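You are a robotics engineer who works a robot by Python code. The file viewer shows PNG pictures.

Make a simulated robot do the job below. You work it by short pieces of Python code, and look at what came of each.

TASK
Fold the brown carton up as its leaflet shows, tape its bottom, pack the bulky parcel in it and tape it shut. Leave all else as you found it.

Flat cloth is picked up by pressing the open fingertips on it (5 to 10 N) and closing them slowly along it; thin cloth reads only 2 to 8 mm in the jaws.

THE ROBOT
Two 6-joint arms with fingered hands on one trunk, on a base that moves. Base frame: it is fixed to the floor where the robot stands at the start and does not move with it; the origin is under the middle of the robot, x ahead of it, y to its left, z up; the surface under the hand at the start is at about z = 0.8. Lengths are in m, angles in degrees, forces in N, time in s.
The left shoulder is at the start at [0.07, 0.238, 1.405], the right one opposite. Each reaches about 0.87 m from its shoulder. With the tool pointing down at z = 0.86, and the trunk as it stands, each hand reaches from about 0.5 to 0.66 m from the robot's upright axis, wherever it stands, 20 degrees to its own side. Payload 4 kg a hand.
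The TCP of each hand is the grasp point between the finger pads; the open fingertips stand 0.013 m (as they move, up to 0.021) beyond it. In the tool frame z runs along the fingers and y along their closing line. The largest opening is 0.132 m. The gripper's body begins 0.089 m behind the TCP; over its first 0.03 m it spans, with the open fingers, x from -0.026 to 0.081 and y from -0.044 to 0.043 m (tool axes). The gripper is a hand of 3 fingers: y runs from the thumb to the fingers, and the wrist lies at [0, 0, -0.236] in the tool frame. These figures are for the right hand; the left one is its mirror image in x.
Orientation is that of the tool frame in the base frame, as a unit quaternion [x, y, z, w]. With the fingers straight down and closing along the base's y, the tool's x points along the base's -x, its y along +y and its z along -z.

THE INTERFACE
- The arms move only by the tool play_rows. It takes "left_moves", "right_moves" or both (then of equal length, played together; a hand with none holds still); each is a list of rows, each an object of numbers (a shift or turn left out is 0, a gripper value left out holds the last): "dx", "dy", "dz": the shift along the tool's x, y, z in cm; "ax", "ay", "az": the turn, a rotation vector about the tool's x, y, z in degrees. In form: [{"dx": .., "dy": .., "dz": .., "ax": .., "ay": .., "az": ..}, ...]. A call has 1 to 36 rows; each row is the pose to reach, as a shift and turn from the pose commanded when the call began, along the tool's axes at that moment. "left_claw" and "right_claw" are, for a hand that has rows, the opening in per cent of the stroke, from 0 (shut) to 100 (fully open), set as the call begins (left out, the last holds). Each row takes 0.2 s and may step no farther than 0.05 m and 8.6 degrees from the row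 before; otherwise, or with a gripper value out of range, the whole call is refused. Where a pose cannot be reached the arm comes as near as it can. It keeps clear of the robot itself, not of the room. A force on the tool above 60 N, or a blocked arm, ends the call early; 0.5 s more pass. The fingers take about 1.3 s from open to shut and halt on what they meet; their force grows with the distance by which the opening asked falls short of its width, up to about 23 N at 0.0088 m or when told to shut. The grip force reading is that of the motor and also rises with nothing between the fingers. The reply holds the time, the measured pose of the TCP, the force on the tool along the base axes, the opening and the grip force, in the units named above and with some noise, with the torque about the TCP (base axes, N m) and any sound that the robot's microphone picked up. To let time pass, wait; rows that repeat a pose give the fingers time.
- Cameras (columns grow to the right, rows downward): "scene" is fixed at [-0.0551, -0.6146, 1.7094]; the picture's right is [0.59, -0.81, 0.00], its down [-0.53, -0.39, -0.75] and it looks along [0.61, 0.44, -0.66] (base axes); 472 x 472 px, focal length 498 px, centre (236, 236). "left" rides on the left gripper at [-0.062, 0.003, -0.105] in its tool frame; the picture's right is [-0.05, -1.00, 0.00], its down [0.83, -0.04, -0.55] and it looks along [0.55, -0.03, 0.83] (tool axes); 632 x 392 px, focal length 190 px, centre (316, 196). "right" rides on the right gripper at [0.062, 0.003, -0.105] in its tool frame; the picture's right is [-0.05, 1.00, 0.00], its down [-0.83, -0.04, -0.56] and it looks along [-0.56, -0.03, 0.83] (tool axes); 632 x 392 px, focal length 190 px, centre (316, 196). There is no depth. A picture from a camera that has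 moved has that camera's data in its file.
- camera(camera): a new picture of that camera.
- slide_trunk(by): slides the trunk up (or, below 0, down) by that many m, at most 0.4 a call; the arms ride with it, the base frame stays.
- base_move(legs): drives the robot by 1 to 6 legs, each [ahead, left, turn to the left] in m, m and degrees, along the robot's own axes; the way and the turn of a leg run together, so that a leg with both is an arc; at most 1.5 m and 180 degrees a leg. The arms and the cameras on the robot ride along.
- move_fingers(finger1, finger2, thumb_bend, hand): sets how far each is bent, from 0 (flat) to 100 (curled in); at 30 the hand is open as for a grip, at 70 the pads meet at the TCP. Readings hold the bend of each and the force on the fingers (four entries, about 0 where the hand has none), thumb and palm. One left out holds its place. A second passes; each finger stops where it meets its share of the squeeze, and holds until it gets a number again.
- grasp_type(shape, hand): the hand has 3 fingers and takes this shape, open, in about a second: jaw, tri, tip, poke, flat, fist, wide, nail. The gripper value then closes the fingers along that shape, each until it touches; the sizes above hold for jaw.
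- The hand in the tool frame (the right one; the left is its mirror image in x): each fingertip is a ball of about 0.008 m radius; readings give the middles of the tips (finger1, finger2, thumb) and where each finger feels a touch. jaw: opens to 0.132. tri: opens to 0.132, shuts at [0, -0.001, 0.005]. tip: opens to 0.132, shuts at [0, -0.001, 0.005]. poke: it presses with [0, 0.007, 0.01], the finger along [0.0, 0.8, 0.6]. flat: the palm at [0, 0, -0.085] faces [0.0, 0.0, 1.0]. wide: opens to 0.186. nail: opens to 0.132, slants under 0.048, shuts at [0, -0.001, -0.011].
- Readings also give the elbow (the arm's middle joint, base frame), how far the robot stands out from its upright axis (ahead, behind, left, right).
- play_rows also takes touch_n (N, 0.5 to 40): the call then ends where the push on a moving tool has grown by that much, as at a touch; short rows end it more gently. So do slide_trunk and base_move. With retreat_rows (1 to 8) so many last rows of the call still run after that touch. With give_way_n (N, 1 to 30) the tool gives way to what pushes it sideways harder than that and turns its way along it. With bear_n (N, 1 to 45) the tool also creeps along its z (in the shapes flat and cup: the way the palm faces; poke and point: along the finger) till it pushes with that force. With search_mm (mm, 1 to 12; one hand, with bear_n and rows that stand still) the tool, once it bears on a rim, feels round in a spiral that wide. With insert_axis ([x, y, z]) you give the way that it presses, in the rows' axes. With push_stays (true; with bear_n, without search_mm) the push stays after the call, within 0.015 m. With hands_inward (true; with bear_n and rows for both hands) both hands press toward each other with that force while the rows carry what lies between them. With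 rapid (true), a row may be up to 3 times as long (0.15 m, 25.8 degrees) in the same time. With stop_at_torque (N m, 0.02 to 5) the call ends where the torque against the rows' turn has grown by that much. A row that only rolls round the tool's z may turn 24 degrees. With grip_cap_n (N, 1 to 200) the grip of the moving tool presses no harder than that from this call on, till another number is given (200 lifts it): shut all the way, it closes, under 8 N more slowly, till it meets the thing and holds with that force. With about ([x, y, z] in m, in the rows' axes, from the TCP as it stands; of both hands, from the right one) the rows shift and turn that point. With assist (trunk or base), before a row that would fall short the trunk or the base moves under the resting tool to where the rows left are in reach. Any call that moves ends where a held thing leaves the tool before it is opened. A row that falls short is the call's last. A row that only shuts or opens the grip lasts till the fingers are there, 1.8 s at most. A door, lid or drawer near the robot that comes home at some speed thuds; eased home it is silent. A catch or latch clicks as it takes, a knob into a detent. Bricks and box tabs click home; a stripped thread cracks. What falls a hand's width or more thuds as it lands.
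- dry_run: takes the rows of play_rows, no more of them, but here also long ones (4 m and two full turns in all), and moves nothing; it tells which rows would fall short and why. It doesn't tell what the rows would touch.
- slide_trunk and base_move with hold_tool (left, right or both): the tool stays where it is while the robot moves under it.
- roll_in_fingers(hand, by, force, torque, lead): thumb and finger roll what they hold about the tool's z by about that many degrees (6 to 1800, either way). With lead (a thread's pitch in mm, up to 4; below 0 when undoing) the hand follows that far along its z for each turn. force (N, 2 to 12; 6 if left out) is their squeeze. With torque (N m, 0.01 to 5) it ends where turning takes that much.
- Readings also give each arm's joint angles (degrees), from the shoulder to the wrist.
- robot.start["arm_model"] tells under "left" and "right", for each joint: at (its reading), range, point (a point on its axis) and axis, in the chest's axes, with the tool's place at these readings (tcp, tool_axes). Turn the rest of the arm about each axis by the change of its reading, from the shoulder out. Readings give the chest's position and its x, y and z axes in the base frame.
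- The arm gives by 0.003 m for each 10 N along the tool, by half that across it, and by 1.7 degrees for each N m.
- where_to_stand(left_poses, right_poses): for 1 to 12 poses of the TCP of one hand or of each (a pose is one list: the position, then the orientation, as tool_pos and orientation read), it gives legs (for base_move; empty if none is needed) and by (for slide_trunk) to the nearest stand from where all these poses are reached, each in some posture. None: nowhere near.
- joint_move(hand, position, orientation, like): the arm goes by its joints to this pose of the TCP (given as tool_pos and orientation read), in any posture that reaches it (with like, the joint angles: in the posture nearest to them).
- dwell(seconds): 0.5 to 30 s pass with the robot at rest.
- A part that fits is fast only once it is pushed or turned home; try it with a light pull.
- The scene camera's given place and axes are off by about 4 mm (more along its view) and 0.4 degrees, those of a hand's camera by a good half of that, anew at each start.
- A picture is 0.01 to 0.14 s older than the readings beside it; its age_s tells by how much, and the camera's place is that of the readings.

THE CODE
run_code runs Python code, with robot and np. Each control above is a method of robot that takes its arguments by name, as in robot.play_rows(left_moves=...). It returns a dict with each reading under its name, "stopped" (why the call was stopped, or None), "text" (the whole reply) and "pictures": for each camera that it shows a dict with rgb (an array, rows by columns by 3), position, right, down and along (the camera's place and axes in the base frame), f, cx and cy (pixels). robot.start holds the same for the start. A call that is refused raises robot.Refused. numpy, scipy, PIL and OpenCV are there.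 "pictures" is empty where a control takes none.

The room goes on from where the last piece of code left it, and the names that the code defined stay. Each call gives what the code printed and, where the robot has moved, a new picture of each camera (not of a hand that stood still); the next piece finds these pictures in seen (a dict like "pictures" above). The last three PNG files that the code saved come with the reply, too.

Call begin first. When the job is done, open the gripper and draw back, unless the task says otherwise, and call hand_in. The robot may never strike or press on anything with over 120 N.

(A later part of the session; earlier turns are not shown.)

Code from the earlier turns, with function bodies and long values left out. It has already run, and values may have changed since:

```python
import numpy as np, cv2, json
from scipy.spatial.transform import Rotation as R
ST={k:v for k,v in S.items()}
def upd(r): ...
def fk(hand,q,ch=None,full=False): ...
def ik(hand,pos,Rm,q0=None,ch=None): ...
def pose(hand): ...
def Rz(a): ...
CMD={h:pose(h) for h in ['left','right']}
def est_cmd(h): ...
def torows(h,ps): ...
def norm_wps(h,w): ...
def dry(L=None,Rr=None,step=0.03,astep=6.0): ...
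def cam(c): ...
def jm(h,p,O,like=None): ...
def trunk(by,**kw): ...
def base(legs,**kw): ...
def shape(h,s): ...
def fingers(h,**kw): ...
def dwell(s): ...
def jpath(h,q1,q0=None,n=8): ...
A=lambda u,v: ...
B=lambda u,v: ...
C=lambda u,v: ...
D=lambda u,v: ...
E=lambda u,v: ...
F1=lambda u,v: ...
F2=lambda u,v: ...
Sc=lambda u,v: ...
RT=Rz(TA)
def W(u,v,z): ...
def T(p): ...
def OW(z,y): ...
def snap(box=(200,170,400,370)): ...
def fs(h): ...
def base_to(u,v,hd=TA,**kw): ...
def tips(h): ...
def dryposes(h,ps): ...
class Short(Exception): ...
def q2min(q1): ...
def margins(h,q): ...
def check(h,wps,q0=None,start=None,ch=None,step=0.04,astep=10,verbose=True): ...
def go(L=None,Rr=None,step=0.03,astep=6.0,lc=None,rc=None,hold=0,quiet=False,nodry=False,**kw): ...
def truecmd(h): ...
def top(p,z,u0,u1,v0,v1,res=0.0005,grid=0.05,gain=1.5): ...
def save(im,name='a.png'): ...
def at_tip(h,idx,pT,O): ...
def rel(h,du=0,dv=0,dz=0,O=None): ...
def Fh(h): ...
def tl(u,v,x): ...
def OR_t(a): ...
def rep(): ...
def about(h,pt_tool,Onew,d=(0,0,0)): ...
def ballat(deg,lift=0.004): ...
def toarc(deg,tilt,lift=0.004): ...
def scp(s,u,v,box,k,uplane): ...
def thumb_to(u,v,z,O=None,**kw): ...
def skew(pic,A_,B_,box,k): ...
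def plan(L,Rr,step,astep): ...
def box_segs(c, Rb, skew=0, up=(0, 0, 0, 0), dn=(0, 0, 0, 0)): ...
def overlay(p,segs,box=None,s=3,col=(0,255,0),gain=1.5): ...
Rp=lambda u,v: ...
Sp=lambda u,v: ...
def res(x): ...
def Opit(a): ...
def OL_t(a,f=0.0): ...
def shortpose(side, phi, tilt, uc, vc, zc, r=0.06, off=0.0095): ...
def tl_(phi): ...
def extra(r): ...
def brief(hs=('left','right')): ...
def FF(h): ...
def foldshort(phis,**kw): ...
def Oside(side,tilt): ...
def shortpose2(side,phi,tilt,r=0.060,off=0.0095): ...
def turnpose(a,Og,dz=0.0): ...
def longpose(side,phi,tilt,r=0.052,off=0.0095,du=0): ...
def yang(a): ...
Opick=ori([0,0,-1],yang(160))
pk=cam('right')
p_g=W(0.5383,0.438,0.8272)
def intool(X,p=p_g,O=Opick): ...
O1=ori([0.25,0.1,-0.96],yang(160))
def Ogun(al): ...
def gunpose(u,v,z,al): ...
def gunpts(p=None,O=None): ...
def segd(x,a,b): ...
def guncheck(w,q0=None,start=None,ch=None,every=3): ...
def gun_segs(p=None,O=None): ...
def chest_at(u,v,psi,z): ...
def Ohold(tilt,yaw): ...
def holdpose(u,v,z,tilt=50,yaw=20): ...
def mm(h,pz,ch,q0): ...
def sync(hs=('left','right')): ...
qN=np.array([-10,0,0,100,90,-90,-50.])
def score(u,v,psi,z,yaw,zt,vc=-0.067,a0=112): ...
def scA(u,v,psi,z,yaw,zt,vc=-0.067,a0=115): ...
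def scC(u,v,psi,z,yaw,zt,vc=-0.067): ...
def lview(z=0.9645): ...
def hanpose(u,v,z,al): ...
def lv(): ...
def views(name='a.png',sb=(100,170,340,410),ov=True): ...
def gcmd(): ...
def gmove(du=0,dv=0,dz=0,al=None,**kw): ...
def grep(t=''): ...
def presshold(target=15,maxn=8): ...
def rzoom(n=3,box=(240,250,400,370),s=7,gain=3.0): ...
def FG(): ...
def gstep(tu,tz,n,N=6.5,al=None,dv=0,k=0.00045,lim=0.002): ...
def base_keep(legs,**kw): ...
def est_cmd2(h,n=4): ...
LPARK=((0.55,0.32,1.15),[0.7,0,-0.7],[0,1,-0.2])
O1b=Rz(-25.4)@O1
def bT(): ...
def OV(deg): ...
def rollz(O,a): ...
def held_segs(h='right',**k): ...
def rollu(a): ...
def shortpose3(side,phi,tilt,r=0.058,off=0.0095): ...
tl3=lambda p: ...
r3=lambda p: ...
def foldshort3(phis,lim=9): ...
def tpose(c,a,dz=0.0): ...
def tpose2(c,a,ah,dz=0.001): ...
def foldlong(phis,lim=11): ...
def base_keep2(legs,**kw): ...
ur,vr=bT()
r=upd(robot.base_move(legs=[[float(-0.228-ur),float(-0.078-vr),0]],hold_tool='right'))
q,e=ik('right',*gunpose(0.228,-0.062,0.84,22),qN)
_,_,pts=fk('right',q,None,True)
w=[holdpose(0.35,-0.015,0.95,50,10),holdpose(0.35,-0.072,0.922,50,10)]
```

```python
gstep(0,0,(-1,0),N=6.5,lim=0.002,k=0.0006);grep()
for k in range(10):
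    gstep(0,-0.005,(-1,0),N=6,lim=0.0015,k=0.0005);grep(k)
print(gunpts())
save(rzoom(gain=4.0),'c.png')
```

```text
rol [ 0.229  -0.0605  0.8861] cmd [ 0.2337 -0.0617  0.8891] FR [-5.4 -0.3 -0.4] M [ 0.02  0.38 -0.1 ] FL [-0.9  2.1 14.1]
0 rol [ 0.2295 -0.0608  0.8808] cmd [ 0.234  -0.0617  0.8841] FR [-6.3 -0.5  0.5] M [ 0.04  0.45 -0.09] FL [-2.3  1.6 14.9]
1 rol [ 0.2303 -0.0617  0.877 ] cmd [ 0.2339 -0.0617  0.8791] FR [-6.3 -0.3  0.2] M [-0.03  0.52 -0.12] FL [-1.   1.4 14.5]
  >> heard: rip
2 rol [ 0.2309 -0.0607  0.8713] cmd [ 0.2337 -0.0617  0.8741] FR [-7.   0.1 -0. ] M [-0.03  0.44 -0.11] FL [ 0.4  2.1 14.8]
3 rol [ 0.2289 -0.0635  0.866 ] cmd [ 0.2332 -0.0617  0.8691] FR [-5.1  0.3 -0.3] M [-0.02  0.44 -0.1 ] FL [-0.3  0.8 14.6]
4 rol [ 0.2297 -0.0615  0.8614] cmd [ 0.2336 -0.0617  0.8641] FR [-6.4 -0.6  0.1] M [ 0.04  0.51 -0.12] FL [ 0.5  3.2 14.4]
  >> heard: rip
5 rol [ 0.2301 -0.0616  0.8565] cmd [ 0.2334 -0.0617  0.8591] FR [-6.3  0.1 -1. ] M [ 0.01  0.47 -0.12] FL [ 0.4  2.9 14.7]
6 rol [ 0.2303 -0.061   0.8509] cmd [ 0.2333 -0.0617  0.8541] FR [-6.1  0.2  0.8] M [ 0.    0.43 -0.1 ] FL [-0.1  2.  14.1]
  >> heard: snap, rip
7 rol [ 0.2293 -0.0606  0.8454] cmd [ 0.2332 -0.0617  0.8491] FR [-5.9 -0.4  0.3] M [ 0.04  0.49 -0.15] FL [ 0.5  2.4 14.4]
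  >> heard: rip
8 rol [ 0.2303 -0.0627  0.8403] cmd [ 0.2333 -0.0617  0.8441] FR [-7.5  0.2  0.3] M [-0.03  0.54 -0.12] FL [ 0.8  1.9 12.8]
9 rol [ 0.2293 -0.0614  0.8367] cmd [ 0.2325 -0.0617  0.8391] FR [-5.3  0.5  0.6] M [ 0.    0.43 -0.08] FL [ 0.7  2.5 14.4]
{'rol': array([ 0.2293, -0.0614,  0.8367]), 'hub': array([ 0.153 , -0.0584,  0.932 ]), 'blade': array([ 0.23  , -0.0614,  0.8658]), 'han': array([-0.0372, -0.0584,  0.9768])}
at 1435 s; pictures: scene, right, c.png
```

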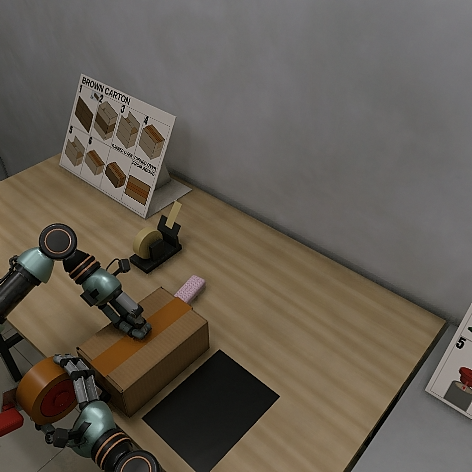

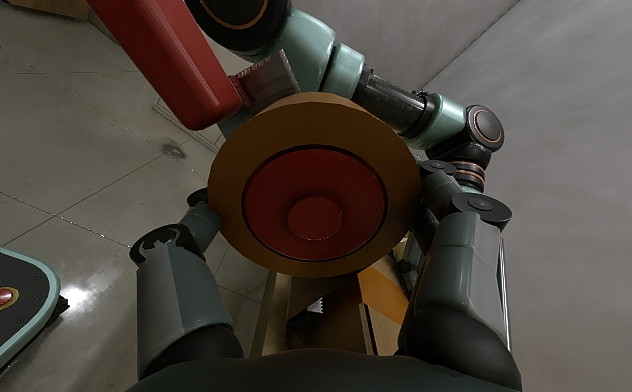

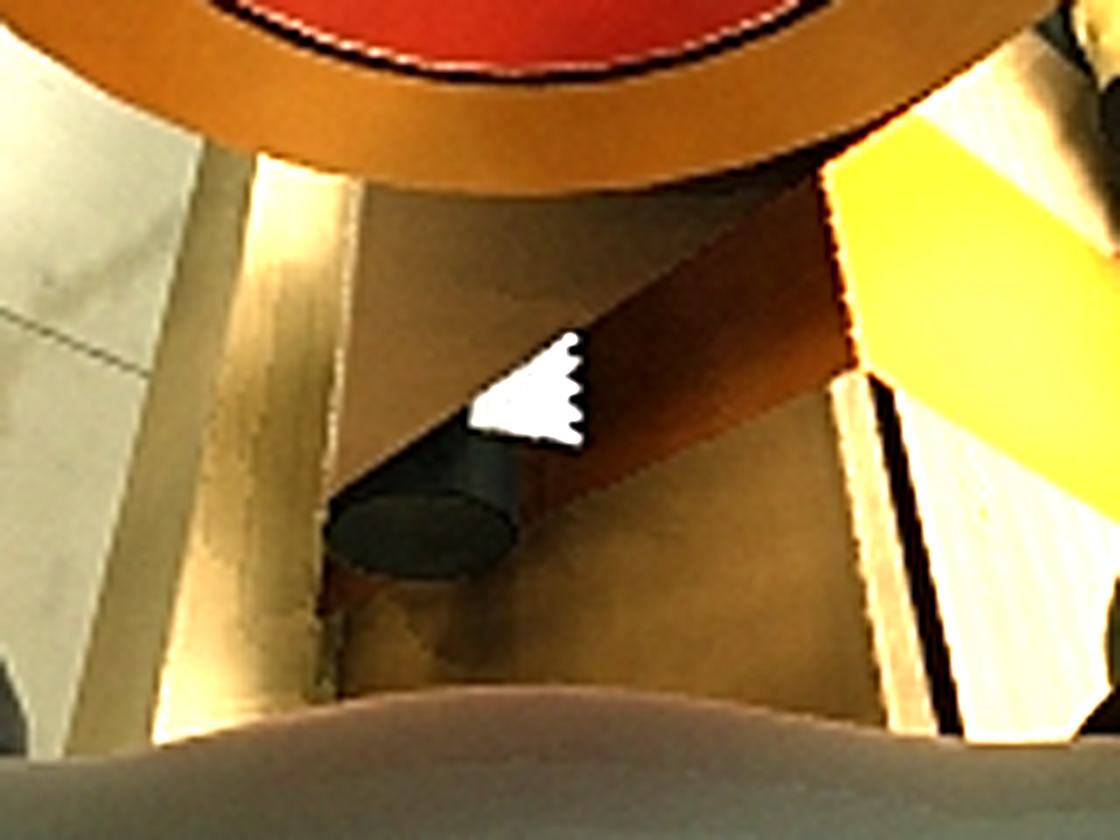

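```python
cut=False
for al in (28,34,38,41,44,46,48,50,52,54):
    r=gstep(0 if al<46 else -0.0004,0,(-1,0),N=5.5,lim=0.001,k=0.0004,al=al);grep(al)
    if 'snap' in r['text']: cut=True;break
print(cut,gunpts())
save(rzoom(gain=4.0),'c.png')
```

```text
28 rol [ 0.2295 -0.0624  0.8373] cmd [ 0.2326 -0.0617  0.8391] FR [-3.6  0.7  0.2] M [ 0.02  0.28 -0.06] FL [-0.2  2.8 14.1]
34 rol [ 0.2303 -0.0605  0.8356] cmd [ 0.2333 -0.0617  0.8391] FR [-4.4  0.5 -0.6] M [-0.03  0.42 -0.09] FL [-0.7  2.1 14.9]
38 rol [ 0.2294 -0.0622  0.8362] cmd [ 0.2338 -0.0617  0.8391] FR [-5.5 -0.1 -0.4] M [-0.02  0.57 -0.1 ] FL [ 0.1  2.9 14.4]
41 rol [ 0.2291 -0.0615  0.8354] cmd [ 0.2338 -0.0617  0.8391] FR [-5.1 -0.  -0.1] M [-0.01  0.54 -0.13] FL [-0.6  2.2 14.5]
44 rol [ 0.2312 -0.0619  0.8371] cmd [ 0.2339 -0.0617  0.8391] FR [-4.5  0.2 -0.7] M [ 0.03  0.5  -0.1 ] FL [-0.1  1.6 14.5]
46 rol [ 0.229  -0.0617  0.8376] cmd [ 0.2339 -0.0617  0.8391] FR [-4.6 -0.  -0.4] M [ 0.    0.42 -0.09] FL [-0.2  2.  13.3]
  >> heard: snap
48 rol [ 0.2302 -0.0623  0.8369] cmd [ 0.2339 -0.0617  0.8391] FR [-5.5  0.5 -0.9] M [ 0.03  0.36 -0.1 ] FL [ 0.2  2.6 14.7]
True {'rol': array([ 0.2302, -0.0623,  0.8369]), 'hub': array([ 0.2022, -0.0587,  0.9557]), 'blade': array([ 0.2433, -0.0623,  0.8628]), 'han': array([ 0.0498, -0.0578,  1.0779])}
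at 1446 s; pictures: scene, right, c.png
```

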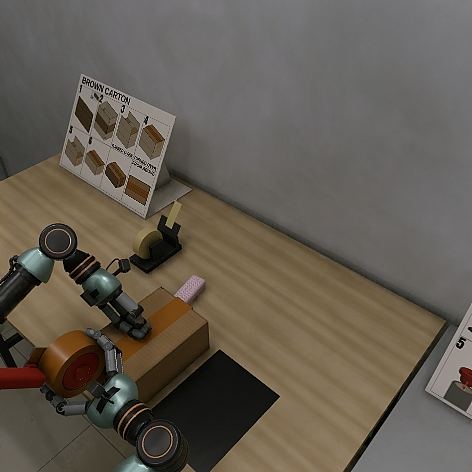

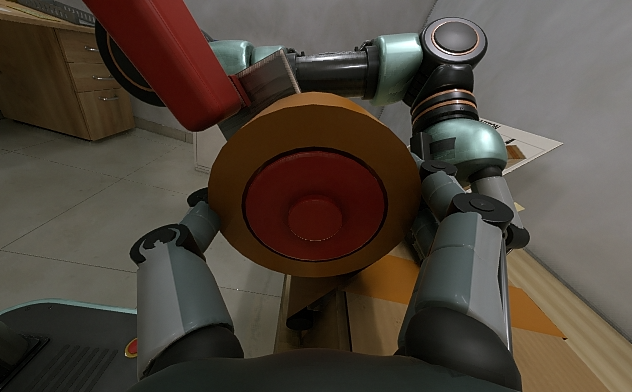

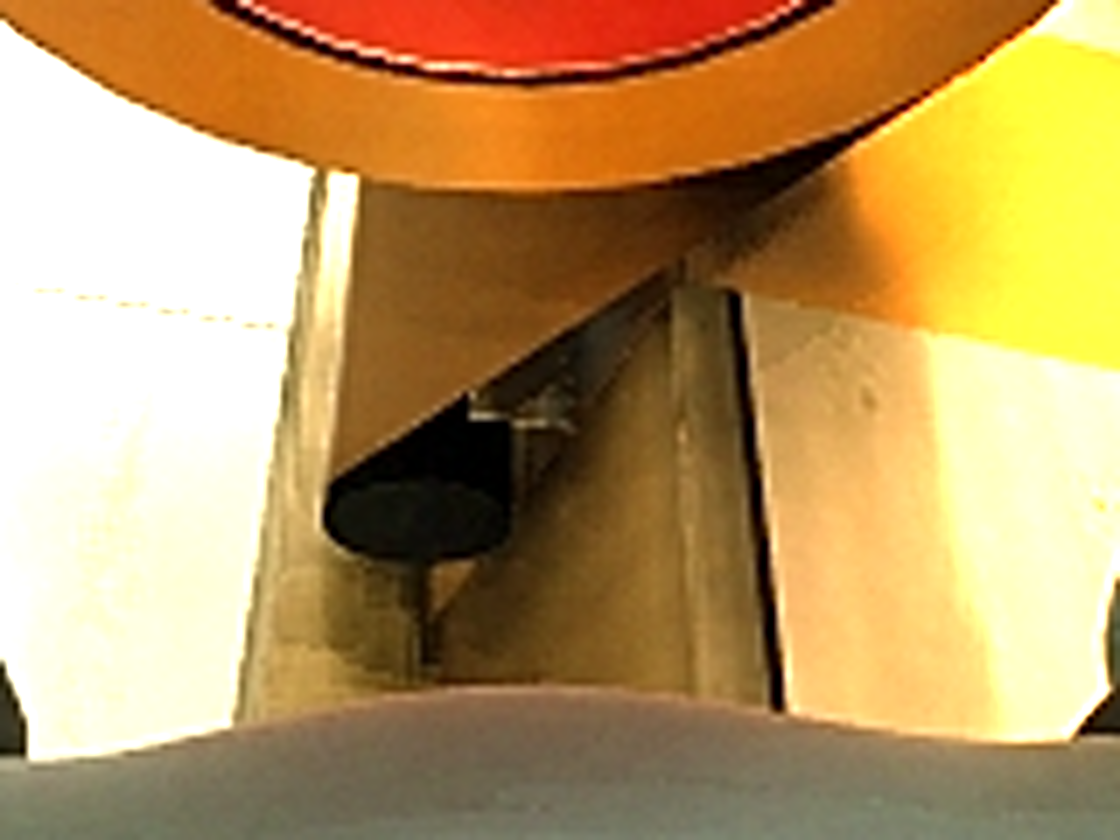

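```python
gmove(-0.012,0,0,step=0.003,hold=2);grep('off')
gmove(-0.03,0,0.01,step=0.006,hold=2);grep('off')
gmove(-0.025,0,0.015,al=25,step=0.01,hold=2);grep('off')
save(rzoom(n=5,gain=3.5,box=(230,240,410,370),s=6),'c.png')
s=cam('scene');save(overlay(s,[],(50,260,240,442),4.5),'a.png')
```

```text
off rol [ 0.2227 -0.0622  0.8393] cmd [ 0.2219 -0.0617  0.8391] FR [-0.3 -0.   0.1] M [-0.02 -0.02  0.02] FL [-0.9  2.7 15. ]
off rol [ 0.1911 -0.0605  0.8485] cmd [ 0.1919 -0.0617  0.8491] FR [ 0.1  0.  -0.2] M [ 0.   -0.02 -0.02] FL [-0.5  1.3 14.4]
off rol [ 0.1682 -0.0603  0.8654] cmd [ 0.1669 -0.0617  0.8641] FR [0.4 0.1 0.4] M [ 0.03 -0.03  0.02] FL [-1.4  2.6 14.4]
at 1456 s; pictures: scene, right, c.png, a.png
```

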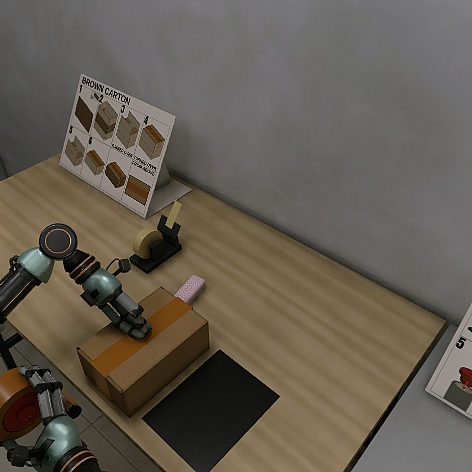

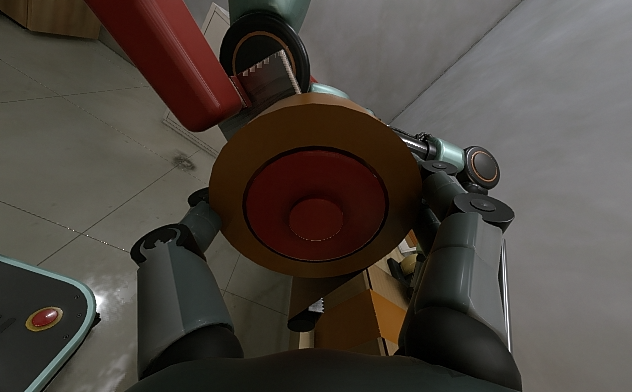

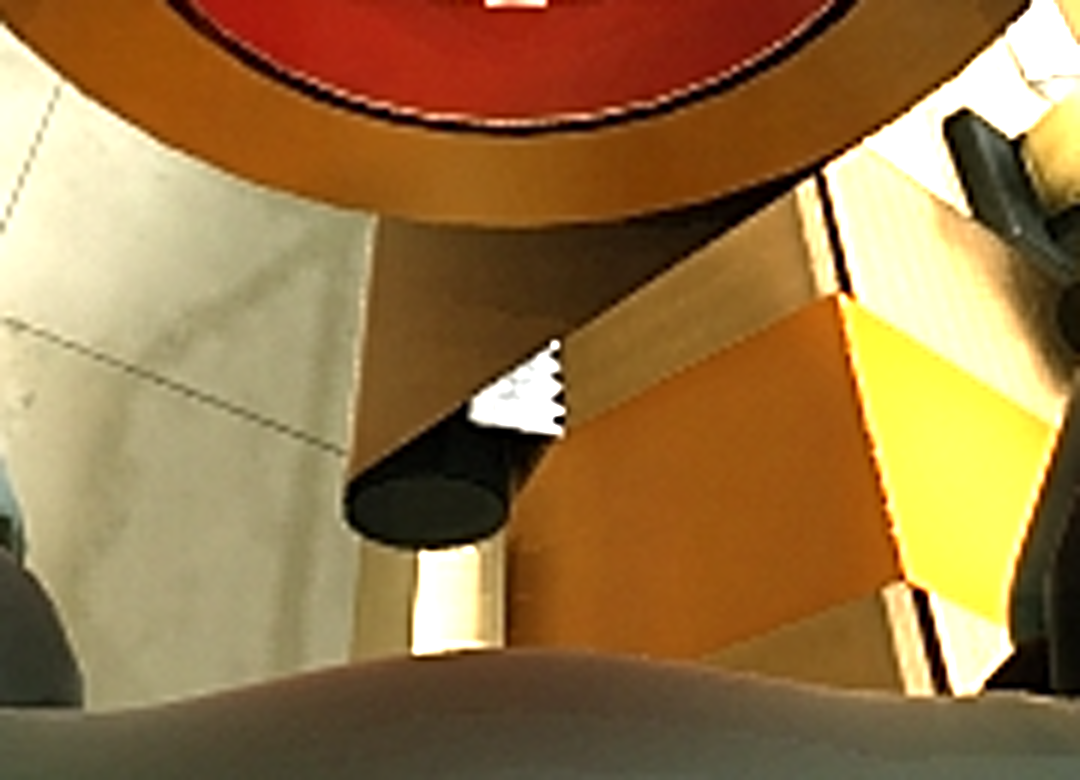

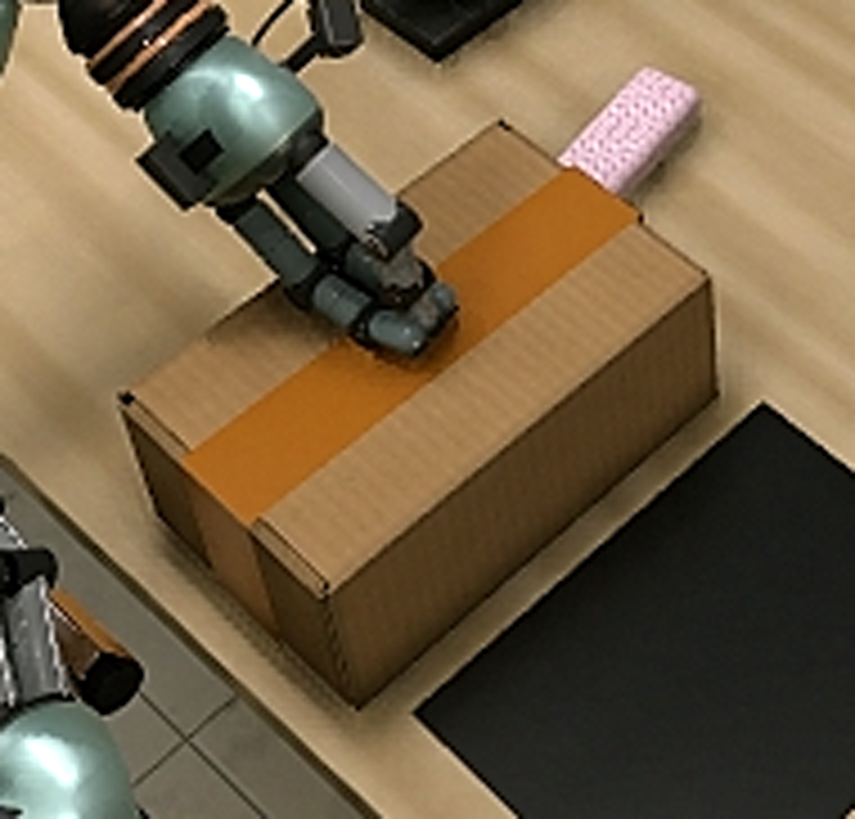

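```python
p,O=pose('left');print([None if t is None else T(p+O@np.array(t)) for t in ST['left_touch']],T(CMD['left'][0]),T(p))
pc,Oc=CMD['left'];pc=pc.copy()
def pressrow(us,dv):
    for du in us:
        d=W(du,dv-0.024*du,0)
        top_=pc+d+[0,0,0.012]
        go(L=[(CMD['left'][0]*[1,1,0]+[0,0,top_[2]],Oc),(top_,Oc)],step=0.008,quiet=True)
        go(L=(pc+d+[0,0,-0.001],Oc),step=0.004,hold=3,quiet=True)
        p,O=pose('left')
        print(round(du,3),Fh('left').round(1),[T(p+O@np.array(t)).round(3).tolist() for t in ST['left_touch'] if t is not None])
pressrow([-0.035],0)
```

```text
[array([ 0.3586, -0.0458,  0.8942]), array([ 0.3356, -0.0503,  0.8946]), None] [ 0.3496 -0.0696  0.8998] [ 0.3509 -0.0661  0.9097]
-0.035 [-0.6  4.5 16.2] [[0.323, -0.045, 0.894], [0.3, -0.048, 0.893]]
at 1462 s; pictures: scene, left
```

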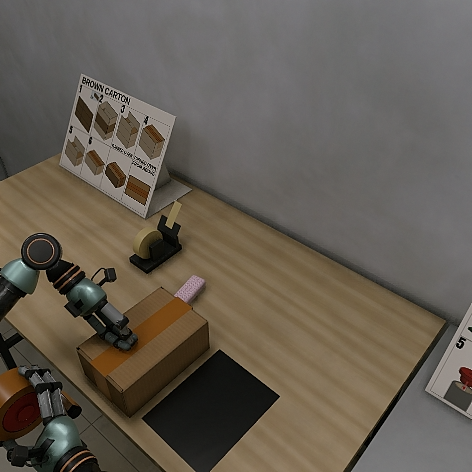

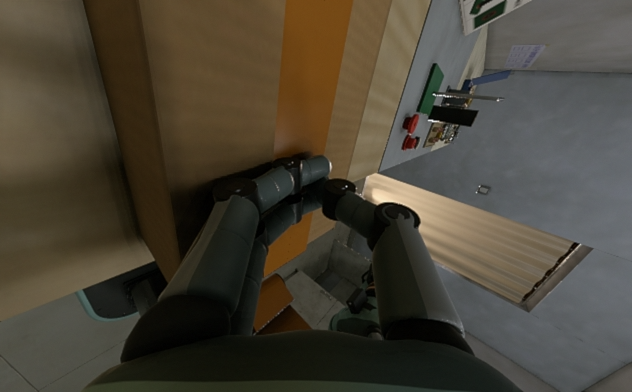

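```python
pressrow([-0.023,0.0,0.012,0.035,0.047,0.07,0.082],-0.004)
go(L=rel('left',0,0,0.018),step=0.006,quiet=True)
pL=CMD['left']
r=upd(robot.base_move(legs=[[0,-0.03,0]]));extra(r);sync();print(bT(),gunpts()['rol'])
pressrow([0.082,0.07,0.047,0.035,0.012,0.0,-0.023,-0.035],-0.028)
go(L=rel('left',0,0.002,0.018),step=0.006,quiet=True)
go(L=rel('left',0.0,0.09,0.07),step=0.02,hold=1,quiet=True)
```

```text
!! left off by 0.0070 m 0.7 deg
-0.023 [-1.6  3.4 15.6] [[0.334, -0.049, 0.894], [0.311, -0.054, 0.895]]
0.0 [-3.9  1.6 16.1] [[0.357, -0.05, 0.893], [0.335, -0.054, 0.893]]
  !! left off by 0.0069 m 0.6 deg
0.012 [-2.   1.7 15.2] [[0.369, -0.051, 0.895], [0.348, -0.055, 0.895]]
  !! left off by 0.0062 m 0.6 deg
0.035 [-1.1  1.2 15.2] [[0.394, -0.051, 0.893], [0.371, -0.056, 0.893]]
  !! left off by 0.0066 m 0.4 deg
0.047 [-4.9  4.6 14.9] [[0.405, -0.052, 0.895], [0.381, -0.055, 0.894]]
  !! left off by 0.0063 m 0.5 deg
0.07 [-4.7  3.4 15.4] [[0.43, -0.052, 0.893], [0.407, -0.057, 0.893]]
  !! left off by 0.0079 m 0.5 deg
0.082 [-0.8  1.7 15.2] [[0.442, -0.053, 0.895], [0.419, -0.057, 0.896]]
[-0.233  -0.1081] [ 0.168  -0.0925  0.8647]
0.082 [-3.3  2.9 16.7] [[0.438, -0.08, 0.895], [0.415, -0.084, 0.894]]
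  !! left off by 0.0078 m 0.5 deg
0.07 [-5.2  1.9 15.5] [[0.427, -0.079, 0.897], [0.404, -0.083, 0.896]]
0.047 [-3.8  1.6 17.6] [[0.404, -0.079, 0.895], [0.382, -0.083, 0.895]]
  !! left off by 0.0066 m 0.6 deg
0.035 [-5.8  4.4 17.3] [[0.39, -0.077, 0.896], [0.368, -0.081, 0.895]]
0.012 [-5.9  2.9 18. ] [[0.367, -0.078, 0.892], [0.344, -0.081, 0.893]]
  !! left off by 0.0062 m 0.8 deg
0.0 [-1.5  1.7 17.2] [[0.357, -0.077, 0.895], [0.334, -0.08, 0.895]]
-0.023 [-1.7  3.2 20.1] [[0.333, -0.074, 0.895], [0.311, -0.079, 0.895]]
-0.035 [-0.4  1.  17.8] [[0.32, -0.076, 0.894], [0.298, -0.08, 0.894]]
at 1524 s; pictures: scene, right, left
```

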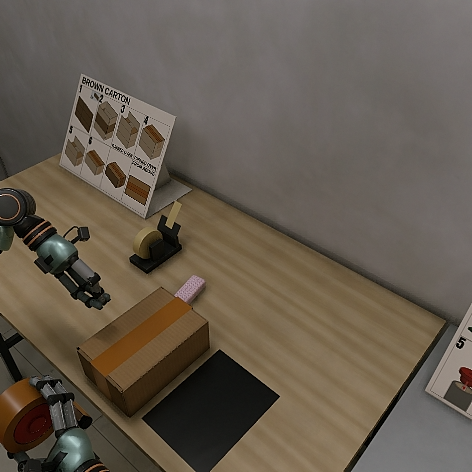

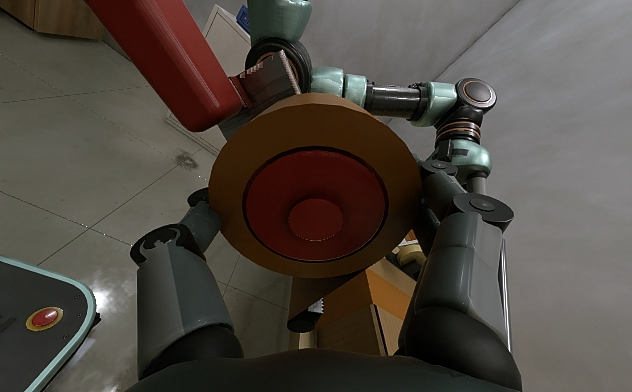

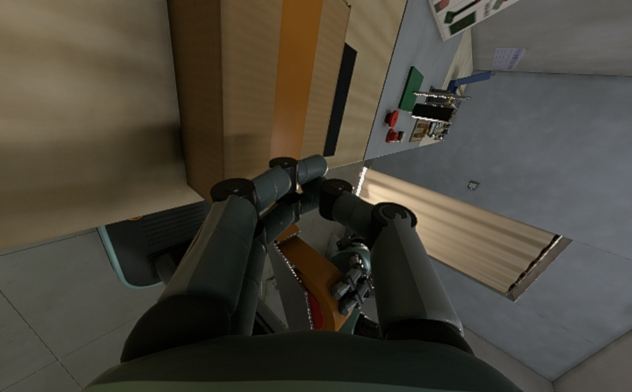

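```python
trunk(1.425-ST['chest position'][2]);sync()
ur,vr=bT()
go(L=(W(ur+0.55,vr+0.32,1.15),OW(LPARK[1],LPARK[2])),step=0.03,quiet=True)
wR=[gunpose(ur+0.46,vr,1.05,55),gunpose(ur+0.516,vr-0.01,1.03,90)]
go(Rr=wR,step=0.02,astep=5,quiet=True)
base_to(-0.2,0.43);base_to(-0.036,0.429);sync()
wr=[gunpose(0.50,0.42,1.0,45),(W(0.50,0.30,1.09),OW([0.3,0.45,-0.85],[-0.1,1,0.5])),(W(0.47,0.194,1.051),O1b)]
go(Rr=wr,step=0.02,astep=5);print(gunpts())
```

```text
L T [ 0.3144 -0.0029  1.1781] z [ 0.14 -0.76 -0.64] y [-0.11  0.63 -0.77] F [-0.3 -0.8  0.6] M [-0.01  0.03 -0.01] gap 0.0003 gf 22.6 q [  28    9  101   62 -106  127]
R T [ 0.0955 -0.0889  1.1538] z [-0.  1. -0.] y [0.71 0.   0.71] F [ 0.  -0.2 -4.3] M [-0.   -0.08  0.03] gap 0.0978 gf 23.3 q [-16  -7 120  84 -93 -32]
[-0.2363, -0.0894, 1.4249]
L T [0.3619 0.7339 1.1508] z [ 0.71 -0.02 -0.71] y [-0.08  0.99 -0.1 ] F [ 0.3  0.3 -0.4] M [-0.01 -0.02  0.04] gap 0.0003 gf 23.0 q [  4  33 128  25 -82 118]
R T [0.3786 0.4051 1.1382] z [ 0.03  1.   -0.  ] y [ 0.94 -0.03 -0.34] F [-0.1 -0.  -3.2] M [-0.03 -0.03  0.01] gap 0.0981 gf 23.5 q [ 29   1  64  90 -90  22]
[-0.1548, 0.4367, -6.7]
base T [-0.1923  0.4215  0.    ]
L T [0.5127 0.7558 1.1491] z [ 0.71  0.   -0.71] y [-0.1   0.99 -0.1 ] F [-0.2 -0.3 -0.1] M [0.03 0.03 0.01] gap 0.0003 gf 22.6 q [  4  33 128  25 -82 118]
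R T [0.5385 0.4282 1.139 ] z [ 0.  1. -0.] y [ 0.94 -0.   -0.34] F [ 0.3 -0.7 -3.2] M [-0.02 -0.07  0.02] gap 0.0981 gf 23.4 q [ 29   1  64  90 -90  22]
[-0.0006, 0.4335, -4.6]
base T [-0.0384  0.4318  0.    ]
R T [0.4701 0.1942 1.0515] z [ 0.27  0.01 -0.96] y [-0.72  0.66 -0.2 ] F [ 0.8 -0.1 -4.5] M [0.05 0.01 0.02] gap 0.0982 gf 23.0 q [  12    1  114    2 -111 -137]
{'rol': array([0.5585, 0.2736, 1.0799]), 'hub': array([0.4696, 0.195 , 1.0512]), 'blade': array([0.5305, 0.2735, 1.0721]), 'han': array([0.4313, 0.0038, 1.039 ])}
at 1554 s; pictures: scene, right, left
```

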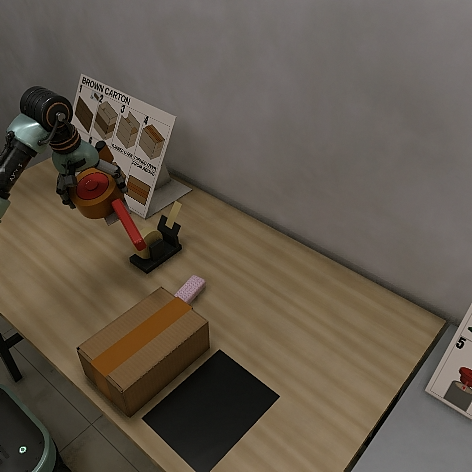

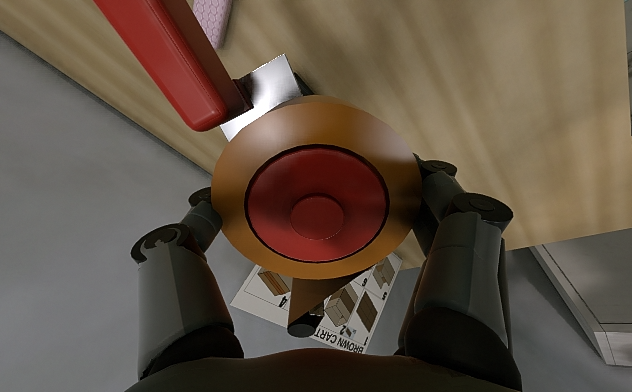

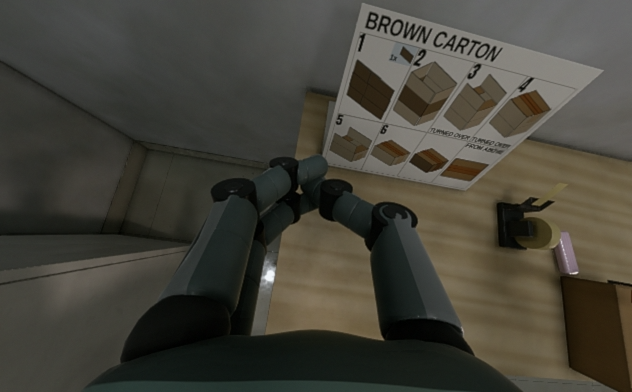

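```python
base([[0,0,20.4-ST['robot x, y, heading'][2]]]);sync()
pg3=p_g+W(-0.0025,-0.005,0)
go(Rr=[(pg3+[0,0,0.10],Opick),(pg3+[0,0,0.025],Opick)],step=0.02,astep=4,quiet=True)
go(Rr=(pg3+[0,0,0.007],Opick),step=0.006,hold=2,quiet=True);print(Fh('right'))
for k in range(9):
    go(Rr=rel('right',0,0,-0.0015),hold=3,quiet=True);print(T(pose('right')[0]),Fh('right').round(1),ST['right_moment'])
    if Fh('right')[2]>-0.5:break
go(Rr=rel('right'),rc=100,hold=8);fs('right');sync()
go(Rr=rel('right',0,0,0.10),step=0.015,hold=2,quiet=True)
pk3=cam('right');save(np.hstack([top(pk,0.851,0.42,0.68,0.22,0.60,res=0.0005),top(pk3,0.851,0.42,0.68,0.22,0.60,res=0.0005)]),'a.png')
```

```text
L T [0.3215 0.9581 1.1508] z [ 0.64  0.3  -0.71] y [-0.51  0.85 -0.1 ] F [ 0.1 -0.6 -0.7] M [-0.    0.03 -0.03] gap 0.0003 gf 22.8 q [  4  33 128  25 -82 118]
R T [0.5221 0.4324 1.0523] z [ 0.24  0.12 -0.96] y [-0.93  0.3  -0.2 ] F [ 0.  -0.5 -4.1] M [0.02 0.02 0.02] gap 0.0982 gf 23.6 q [  12    1  114    1 -111 -137]
[0.0045, 0.4315, 20.6]
[ 0.1258 -0.2901 -4.3   ]
[0.5351 0.4325 0.8305] [-0.   0.1 -3.5] [0.01, 0.06, 0.02]
[0.5362 0.4338 0.8309] [-0.1 -0.4 -2.8] [-0.03, 0.02, -0.01]
[0.5355 0.4348 0.8296] [-0.9  1.5 -1. ] [-0.07, 0.04, 0.0]
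[0.5357 0.4347 0.8294] [-1.6  1.1  2.1] [-0.03, 0.12, 0.0]
R T [0.5356 0.4345 0.8298] z [ 0. -0. -1.] y [-0.96  0.26 -0.  ] F [-0.8  0.5  0.2] M [ 0.02  0.   -0.01] gap 0.1317 gf 0.1 q [  19    0   64    0  -83 -140]
right jaw tips [[0.0125, 0.0744, 0.0054], [-0.012, 0.0747, 0.0041], [0.0002, -0.0753, 0.0047]] bend [30.0, 30.0, 29.0] ff [0.1, 0.0, 0.1, 0.1, 0.1, 0.0] gap 0.1317
at 1574 s; pictures: scene, right, left, a.png
```

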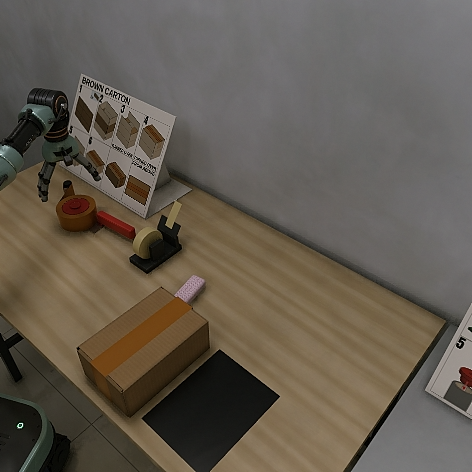

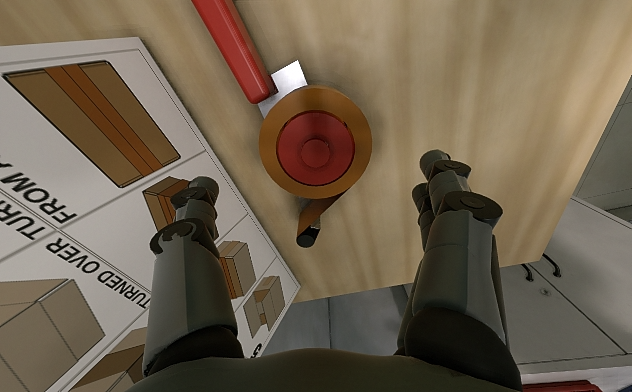

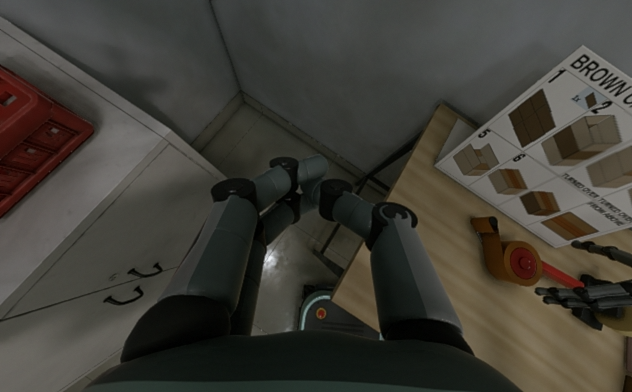

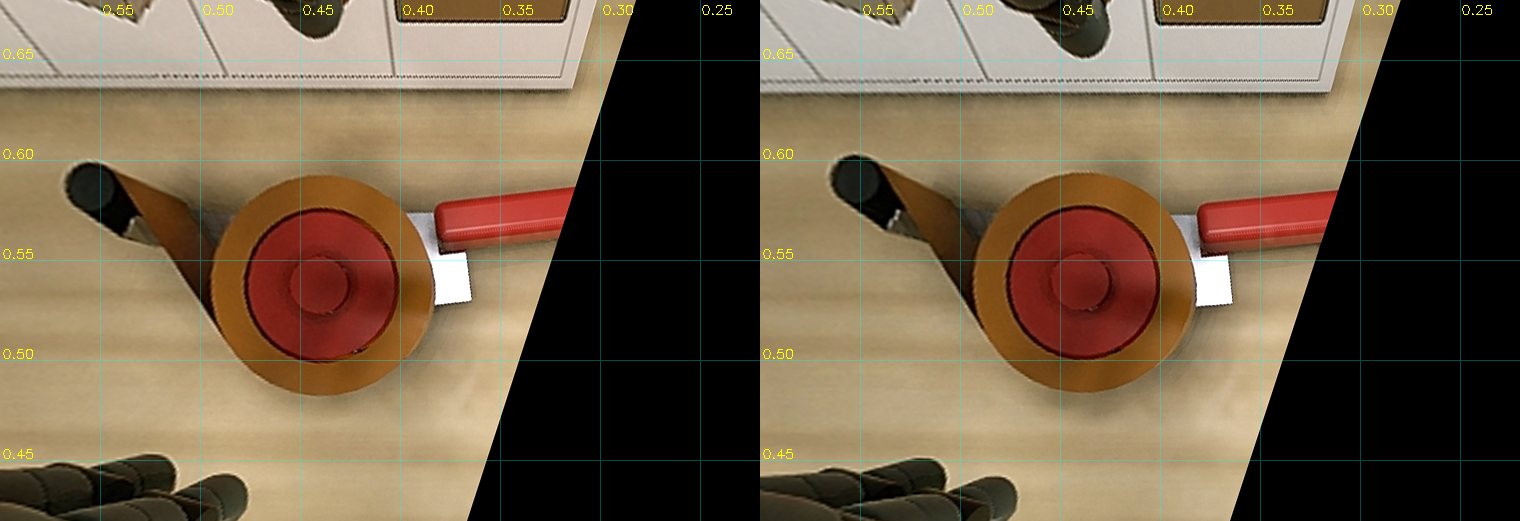

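```python
go(Rr=[(W(0.52,0.44,1.05),O1)],step=0.02,quiet=True)
base([[0,0,-5-ST['robot x, y, heading'][2]]]);sync()
ur,vr=bT()
Ob=OW([0.2,0,-0.98],[0,1,0])
go(Rr=(W(ur+0.52,vr-0.21,1.02),Ob),step=0.02,quiet=True)
base_to(-0.17,0.43);base_to(-0.17,0.145);sync()
shape('right','wide');dwell(1);sync()
OLk=OW([0.5,-0.6,-0.62],[-0.77,-0.64,0])
wl=[(W(0.33,0.36,1.08),OW([0.6,-0.3,-0.7],[1,0.2,0.6])),(W(0.30,0.26,0.98),OW([0.5,-0.6,-0.62],[0.64,-0.77,1])),(W(0.28,0.22,0.88),OLk)]
check('left',wl)
check('right',[(W(0.3525,-0.064,0.95),Ob),(W(0.3525,-0.064,0.878),Ob),(W(0.3525,-0.03,1.04),OW([0.2,0.26,-0.94],[0,1,0.27]))])
r=cam('right');save(top(r,0.8945,0.2,0.5,-0.2,0.08,res=0.0004),'a.png')
```

```text
!! right off by 0.0064 m 0.1 deg
L T [0.515  0.7488 1.1514] z [ 0.71 -0.01 -0.71] y [-0.09  0.99 -0.1 ] F [ 0.2 -1.   0.2] M [0.01 0.   0.01] gap 0.0003 gf 23.1 q [  4  33 128  24 -83 117]
R T [0.4662 0.1955 1.045 ] z [ 0.27  0.01 -0.96] y [-0.72  0.67 -0.2 ] F [-0.6 -0.7  0.4] M [ 0.03 -0.01 -0.01] gap 0.1317 gf 0.1 q [  11    0  114    0 -109 -139]
[0.0022, 0.4369, -5.5]
L T [0.3794 0.7416 1.1516] z [ 0.71 -0.01 -0.71] y [-0.09  0.99 -0.1 ] F [ 0.1 -0.8 -0.3] M [ 0.   -0.01 -0.02] gap 0.0003 gf 22.9 q [  4  33 127  24 -82 117]
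R T [0.3473 0.2183 1.0197] z [ 0.2   0.   -0.98] y [0. 1. 0.] F [0.2 0.3 0.5] M [ 0.   -0.01 -0.01] gap 0.1317 gf 0.1 q [  15   -7  104   -7 -108  -92]
[-0.1363, 0.4376, -5.6]
base T [-0.1739  0.4241  0.    ]
L T [0.3834 0.467  1.1513] z [ 0.71 -0.   -0.71] y [-0.09  0.99 -0.1 ] F [-0.5 -0.1 -0.7] M [0.02 0.   0.04] gap 0.0003 gf 22.6 q [  4  33 128  24 -82 117]
R T [ 0.354  -0.0572  1.0196] z [ 0.2   0.   -0.98] y [0. 1. 0.] F [-0.3 -1.  -0.1] M [ 0.03 -0.01  0.02] gap 0.1317 gf 0.0 q [  15   -7  104   -7 -108  -92]
[-0.1571, 0.1654, -5.6]
base T [-0.1709  0.1511  0.    ]
left end q [ -14.   -5.   95.   44.  -53. -161.] err 0.00 jump 13 min|q6| 53 {'body': 4, 'elb': 14, 'q7': 11}
right end q [  16.    1.  105.   17. -109.  -82.] err 0.00 jump 6 min|q6| 83 {'body': 4, 'q6': 6}
at 1593 s; pictures: scene, right, left, a.png
```

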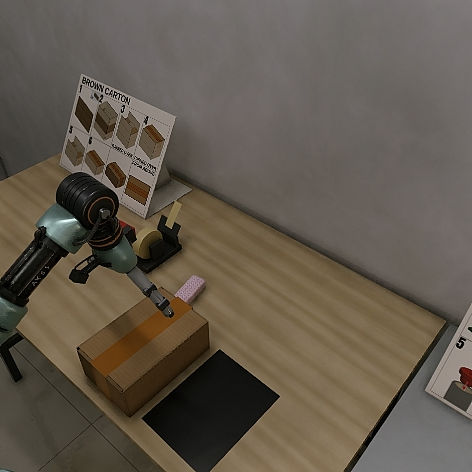

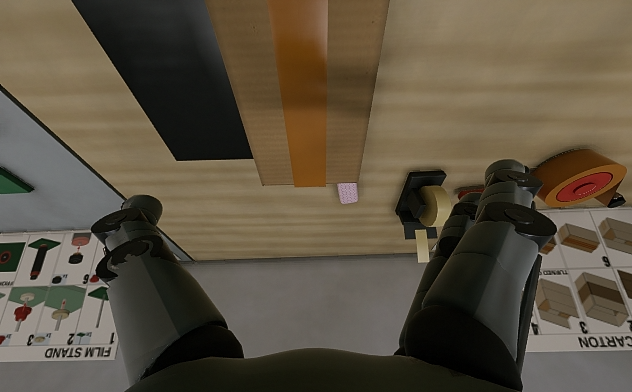

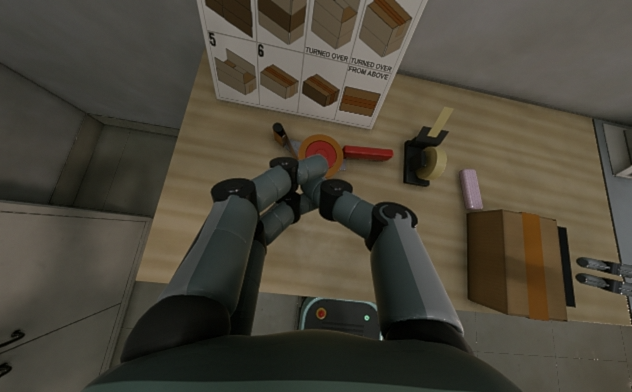

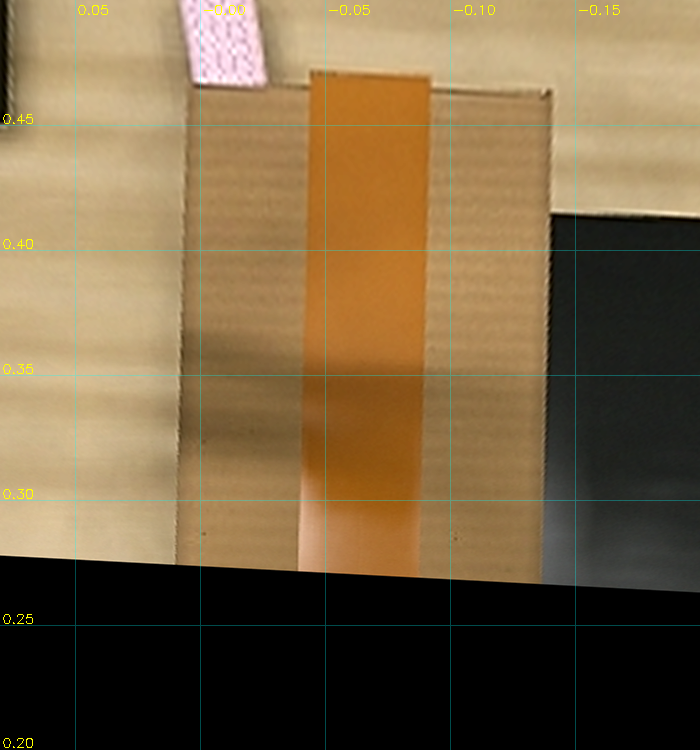

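```python
OLk=OW([0.5,-0.85,-0.15],[0,0.17,-1])
wl=[(W(0.36,0.30,1.05),OW([0.6,-0.6,-0.5],[0.3,0.7,-0.6])),(W(0.35,0.19,0.895),OLk)]
check('left',wl)
go(L=wl,step=0.02,quiet=True)
Ob=Rz(-1.4)@OW([0.2,0,-0.98],[0,1,0])
go(Rr=(W(0.354,-0.0655,0.93),Ob),step=0.015,quiet=True)
go(Rr=(W(0.354,-0.0655,0.8795),Ob),step=0.005,touch_n=3);sync()
go(Rr=rel('right'),rc=0,hold=12,grip_cap_n=20);fs('right');print(ST['right_touch'])
go(Rr=rel('right',0,0,0.015),step=0.003,hold=3);dwell(2);fs('right');print(ST['right_touch'],Fh('right'),ST['right_moment'])
l=cam('left');save(overlay(l,[],(160,0,480,300),3,gain=1.6),'a.png')
```

```text
left end q [  6.   0.  55.  98. -59.  57.] err 0.00 jump 17 min|q6| 55 {'body': 10}
R T [ 0.3548 -0.0637  0.8778] z [ 0.2  -0.01 -0.98] y [ 0.02  1.   -0.  ] F [-0.   0.4 -0.8] M [ 0.05 -0.01 -0.02] gap 0.1859 gf 0.0 q [ 10  -4  84  -4 -83 -89]
R T [ 0.3541 -0.0642  0.8804] z [ 0.2  -0.01 -0.98] y [ 0.03  1.   -0.  ] F [-0.2 -1.   2.8] M [-0.07  0.02  0.  ] gap 0.1493 gf 20.2 q [ 10  -4  85  -4 -84 -89]
right wide tips [[0.0121, 0.0798, 0.001], [-0.012, 0.0792, 0.0019], [0.0007, -0.0829, -0.0007]] bend [26.0, 25.0, 21.0] ff [11.9, 11.6, 0.0, 0.0, 23.9, 0.0] gap 0.1493
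[[0.0121, 0.0723, -0.0152], [-0.0104, 0.0728, -0.0113], [0.0003, -0.0746, -0.0135]]
R T [ 0.3541 -0.0654  0.894 ] z [ 0.2  -0.01 -0.98] y [ 0.02  1.   -0.  ] F [-1.  -0.5 -2.8] M [-0.    0.01 -0.01] gap 0.1489 gf 19.8 q [ 10  -4  88  -4 -86 -89]
right wide tips [[0.0121, 0.0798, 0.001], [-0.012, 0.0792, 0.0019], [0.0007, -0.0829, -0.0007]] bend [26.0, 25.0, 21.0] ff [12.2, 11.9, 0.1, 0.0, 23.7, 0.0] gap 0.1489
[[0.0129, 0.0724, -0.0154], [-0.0113, 0.0723, -0.0103], [-0.0008, -0.075, -0.0124]] [-0.2901 -0.1258 -2.4   ] [-0.03, 0.03, 0.04]
at 1614 s; pictures: scene, right, left, a.png
```

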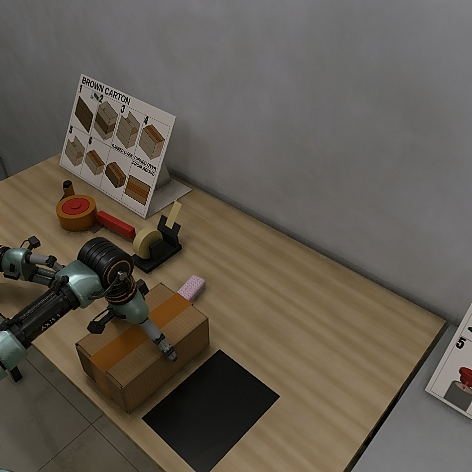

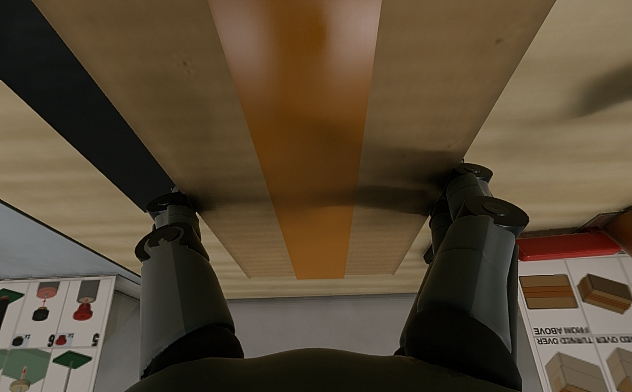

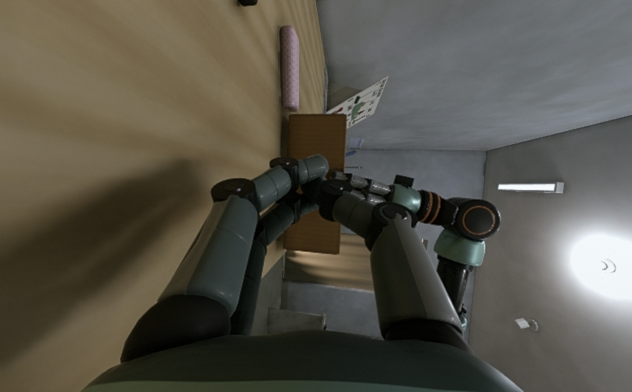

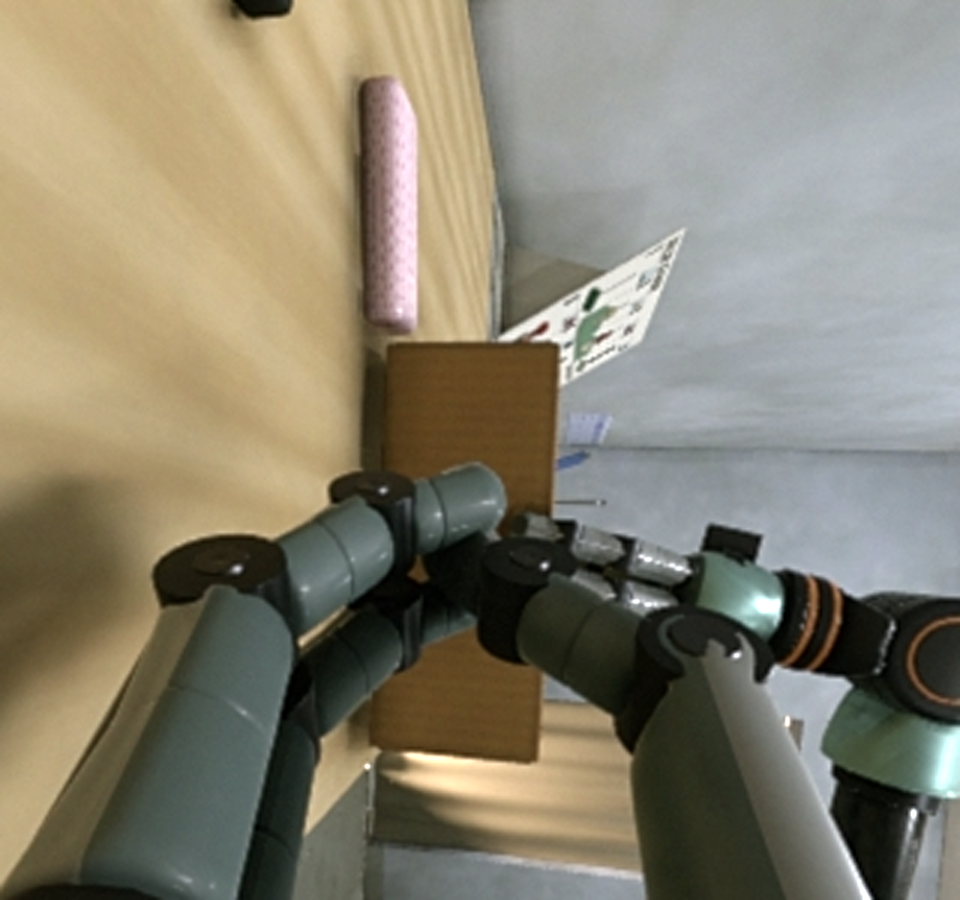

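```python
pdown=CMD['right'][0]-[0,0,0.015];Odown=CMD['right'][1]
Ot=RT@R.from_rotvec([np.radians(15),0,0]).as_matrix()@RT.T@Odown
print((RT.T@Ot)[:,2])
go(L=rel('left'),Rr=[(W(0.354,-0.05,0.98),Odown),(W(0.354,-0.03,1.045),Ot)],step=0.008,astep=2,lc=65,hold=3);fs('right');print(ST['right_touch'])
l=cam('left');a=np.mean([cam('left')['rgb'].astype(float) for _ in range(4)],0);l['rgb']=a.astype(np.uint8)
save(overlay(l,[],(280,70,460,290),4.5,gain=2.2),'a.png')
```

```text
[ 0.2014  0.2463 -0.9481]
L T [0.3522 0.1869 0.8916] z [ 0.51 -0.85 -0.15] y [ 0.    0.17 -0.98] F [-0.5  0.2  0. ] M [ 0.01  0.03 -0.02] gap 0.0835 gf 0.0 q [  6   0  55  98 -59  56]
R T [ 0.353  -0.0305  1.0452] z [ 0.2   0.25 -0.95] y [0.02 0.97 0.26] F [-0.3 -0.7 -3.4] M [-0.06  0.01  0.04] gap 0.1483 gf 20.4 q [  16    0  106   16 -110  -81]
right wide tips [[0.0121, 0.0798, 0.001], [-0.012, 0.0792, 0.0019], [0.0007, -0.0829, -0.0007]] bend [26.0, 26.0, 21.0] ff [11.3, 11.5, 0.1, 0.0, 23.4, 0.1] gap 0.1483
[[0.0123, 0.0722, -0.0148], [-0.0107, 0.0721, -0.0102], [0.0012, -0.0752, -0.0121]]
at 1621 s; pictures: scene, right, left, a.png
```

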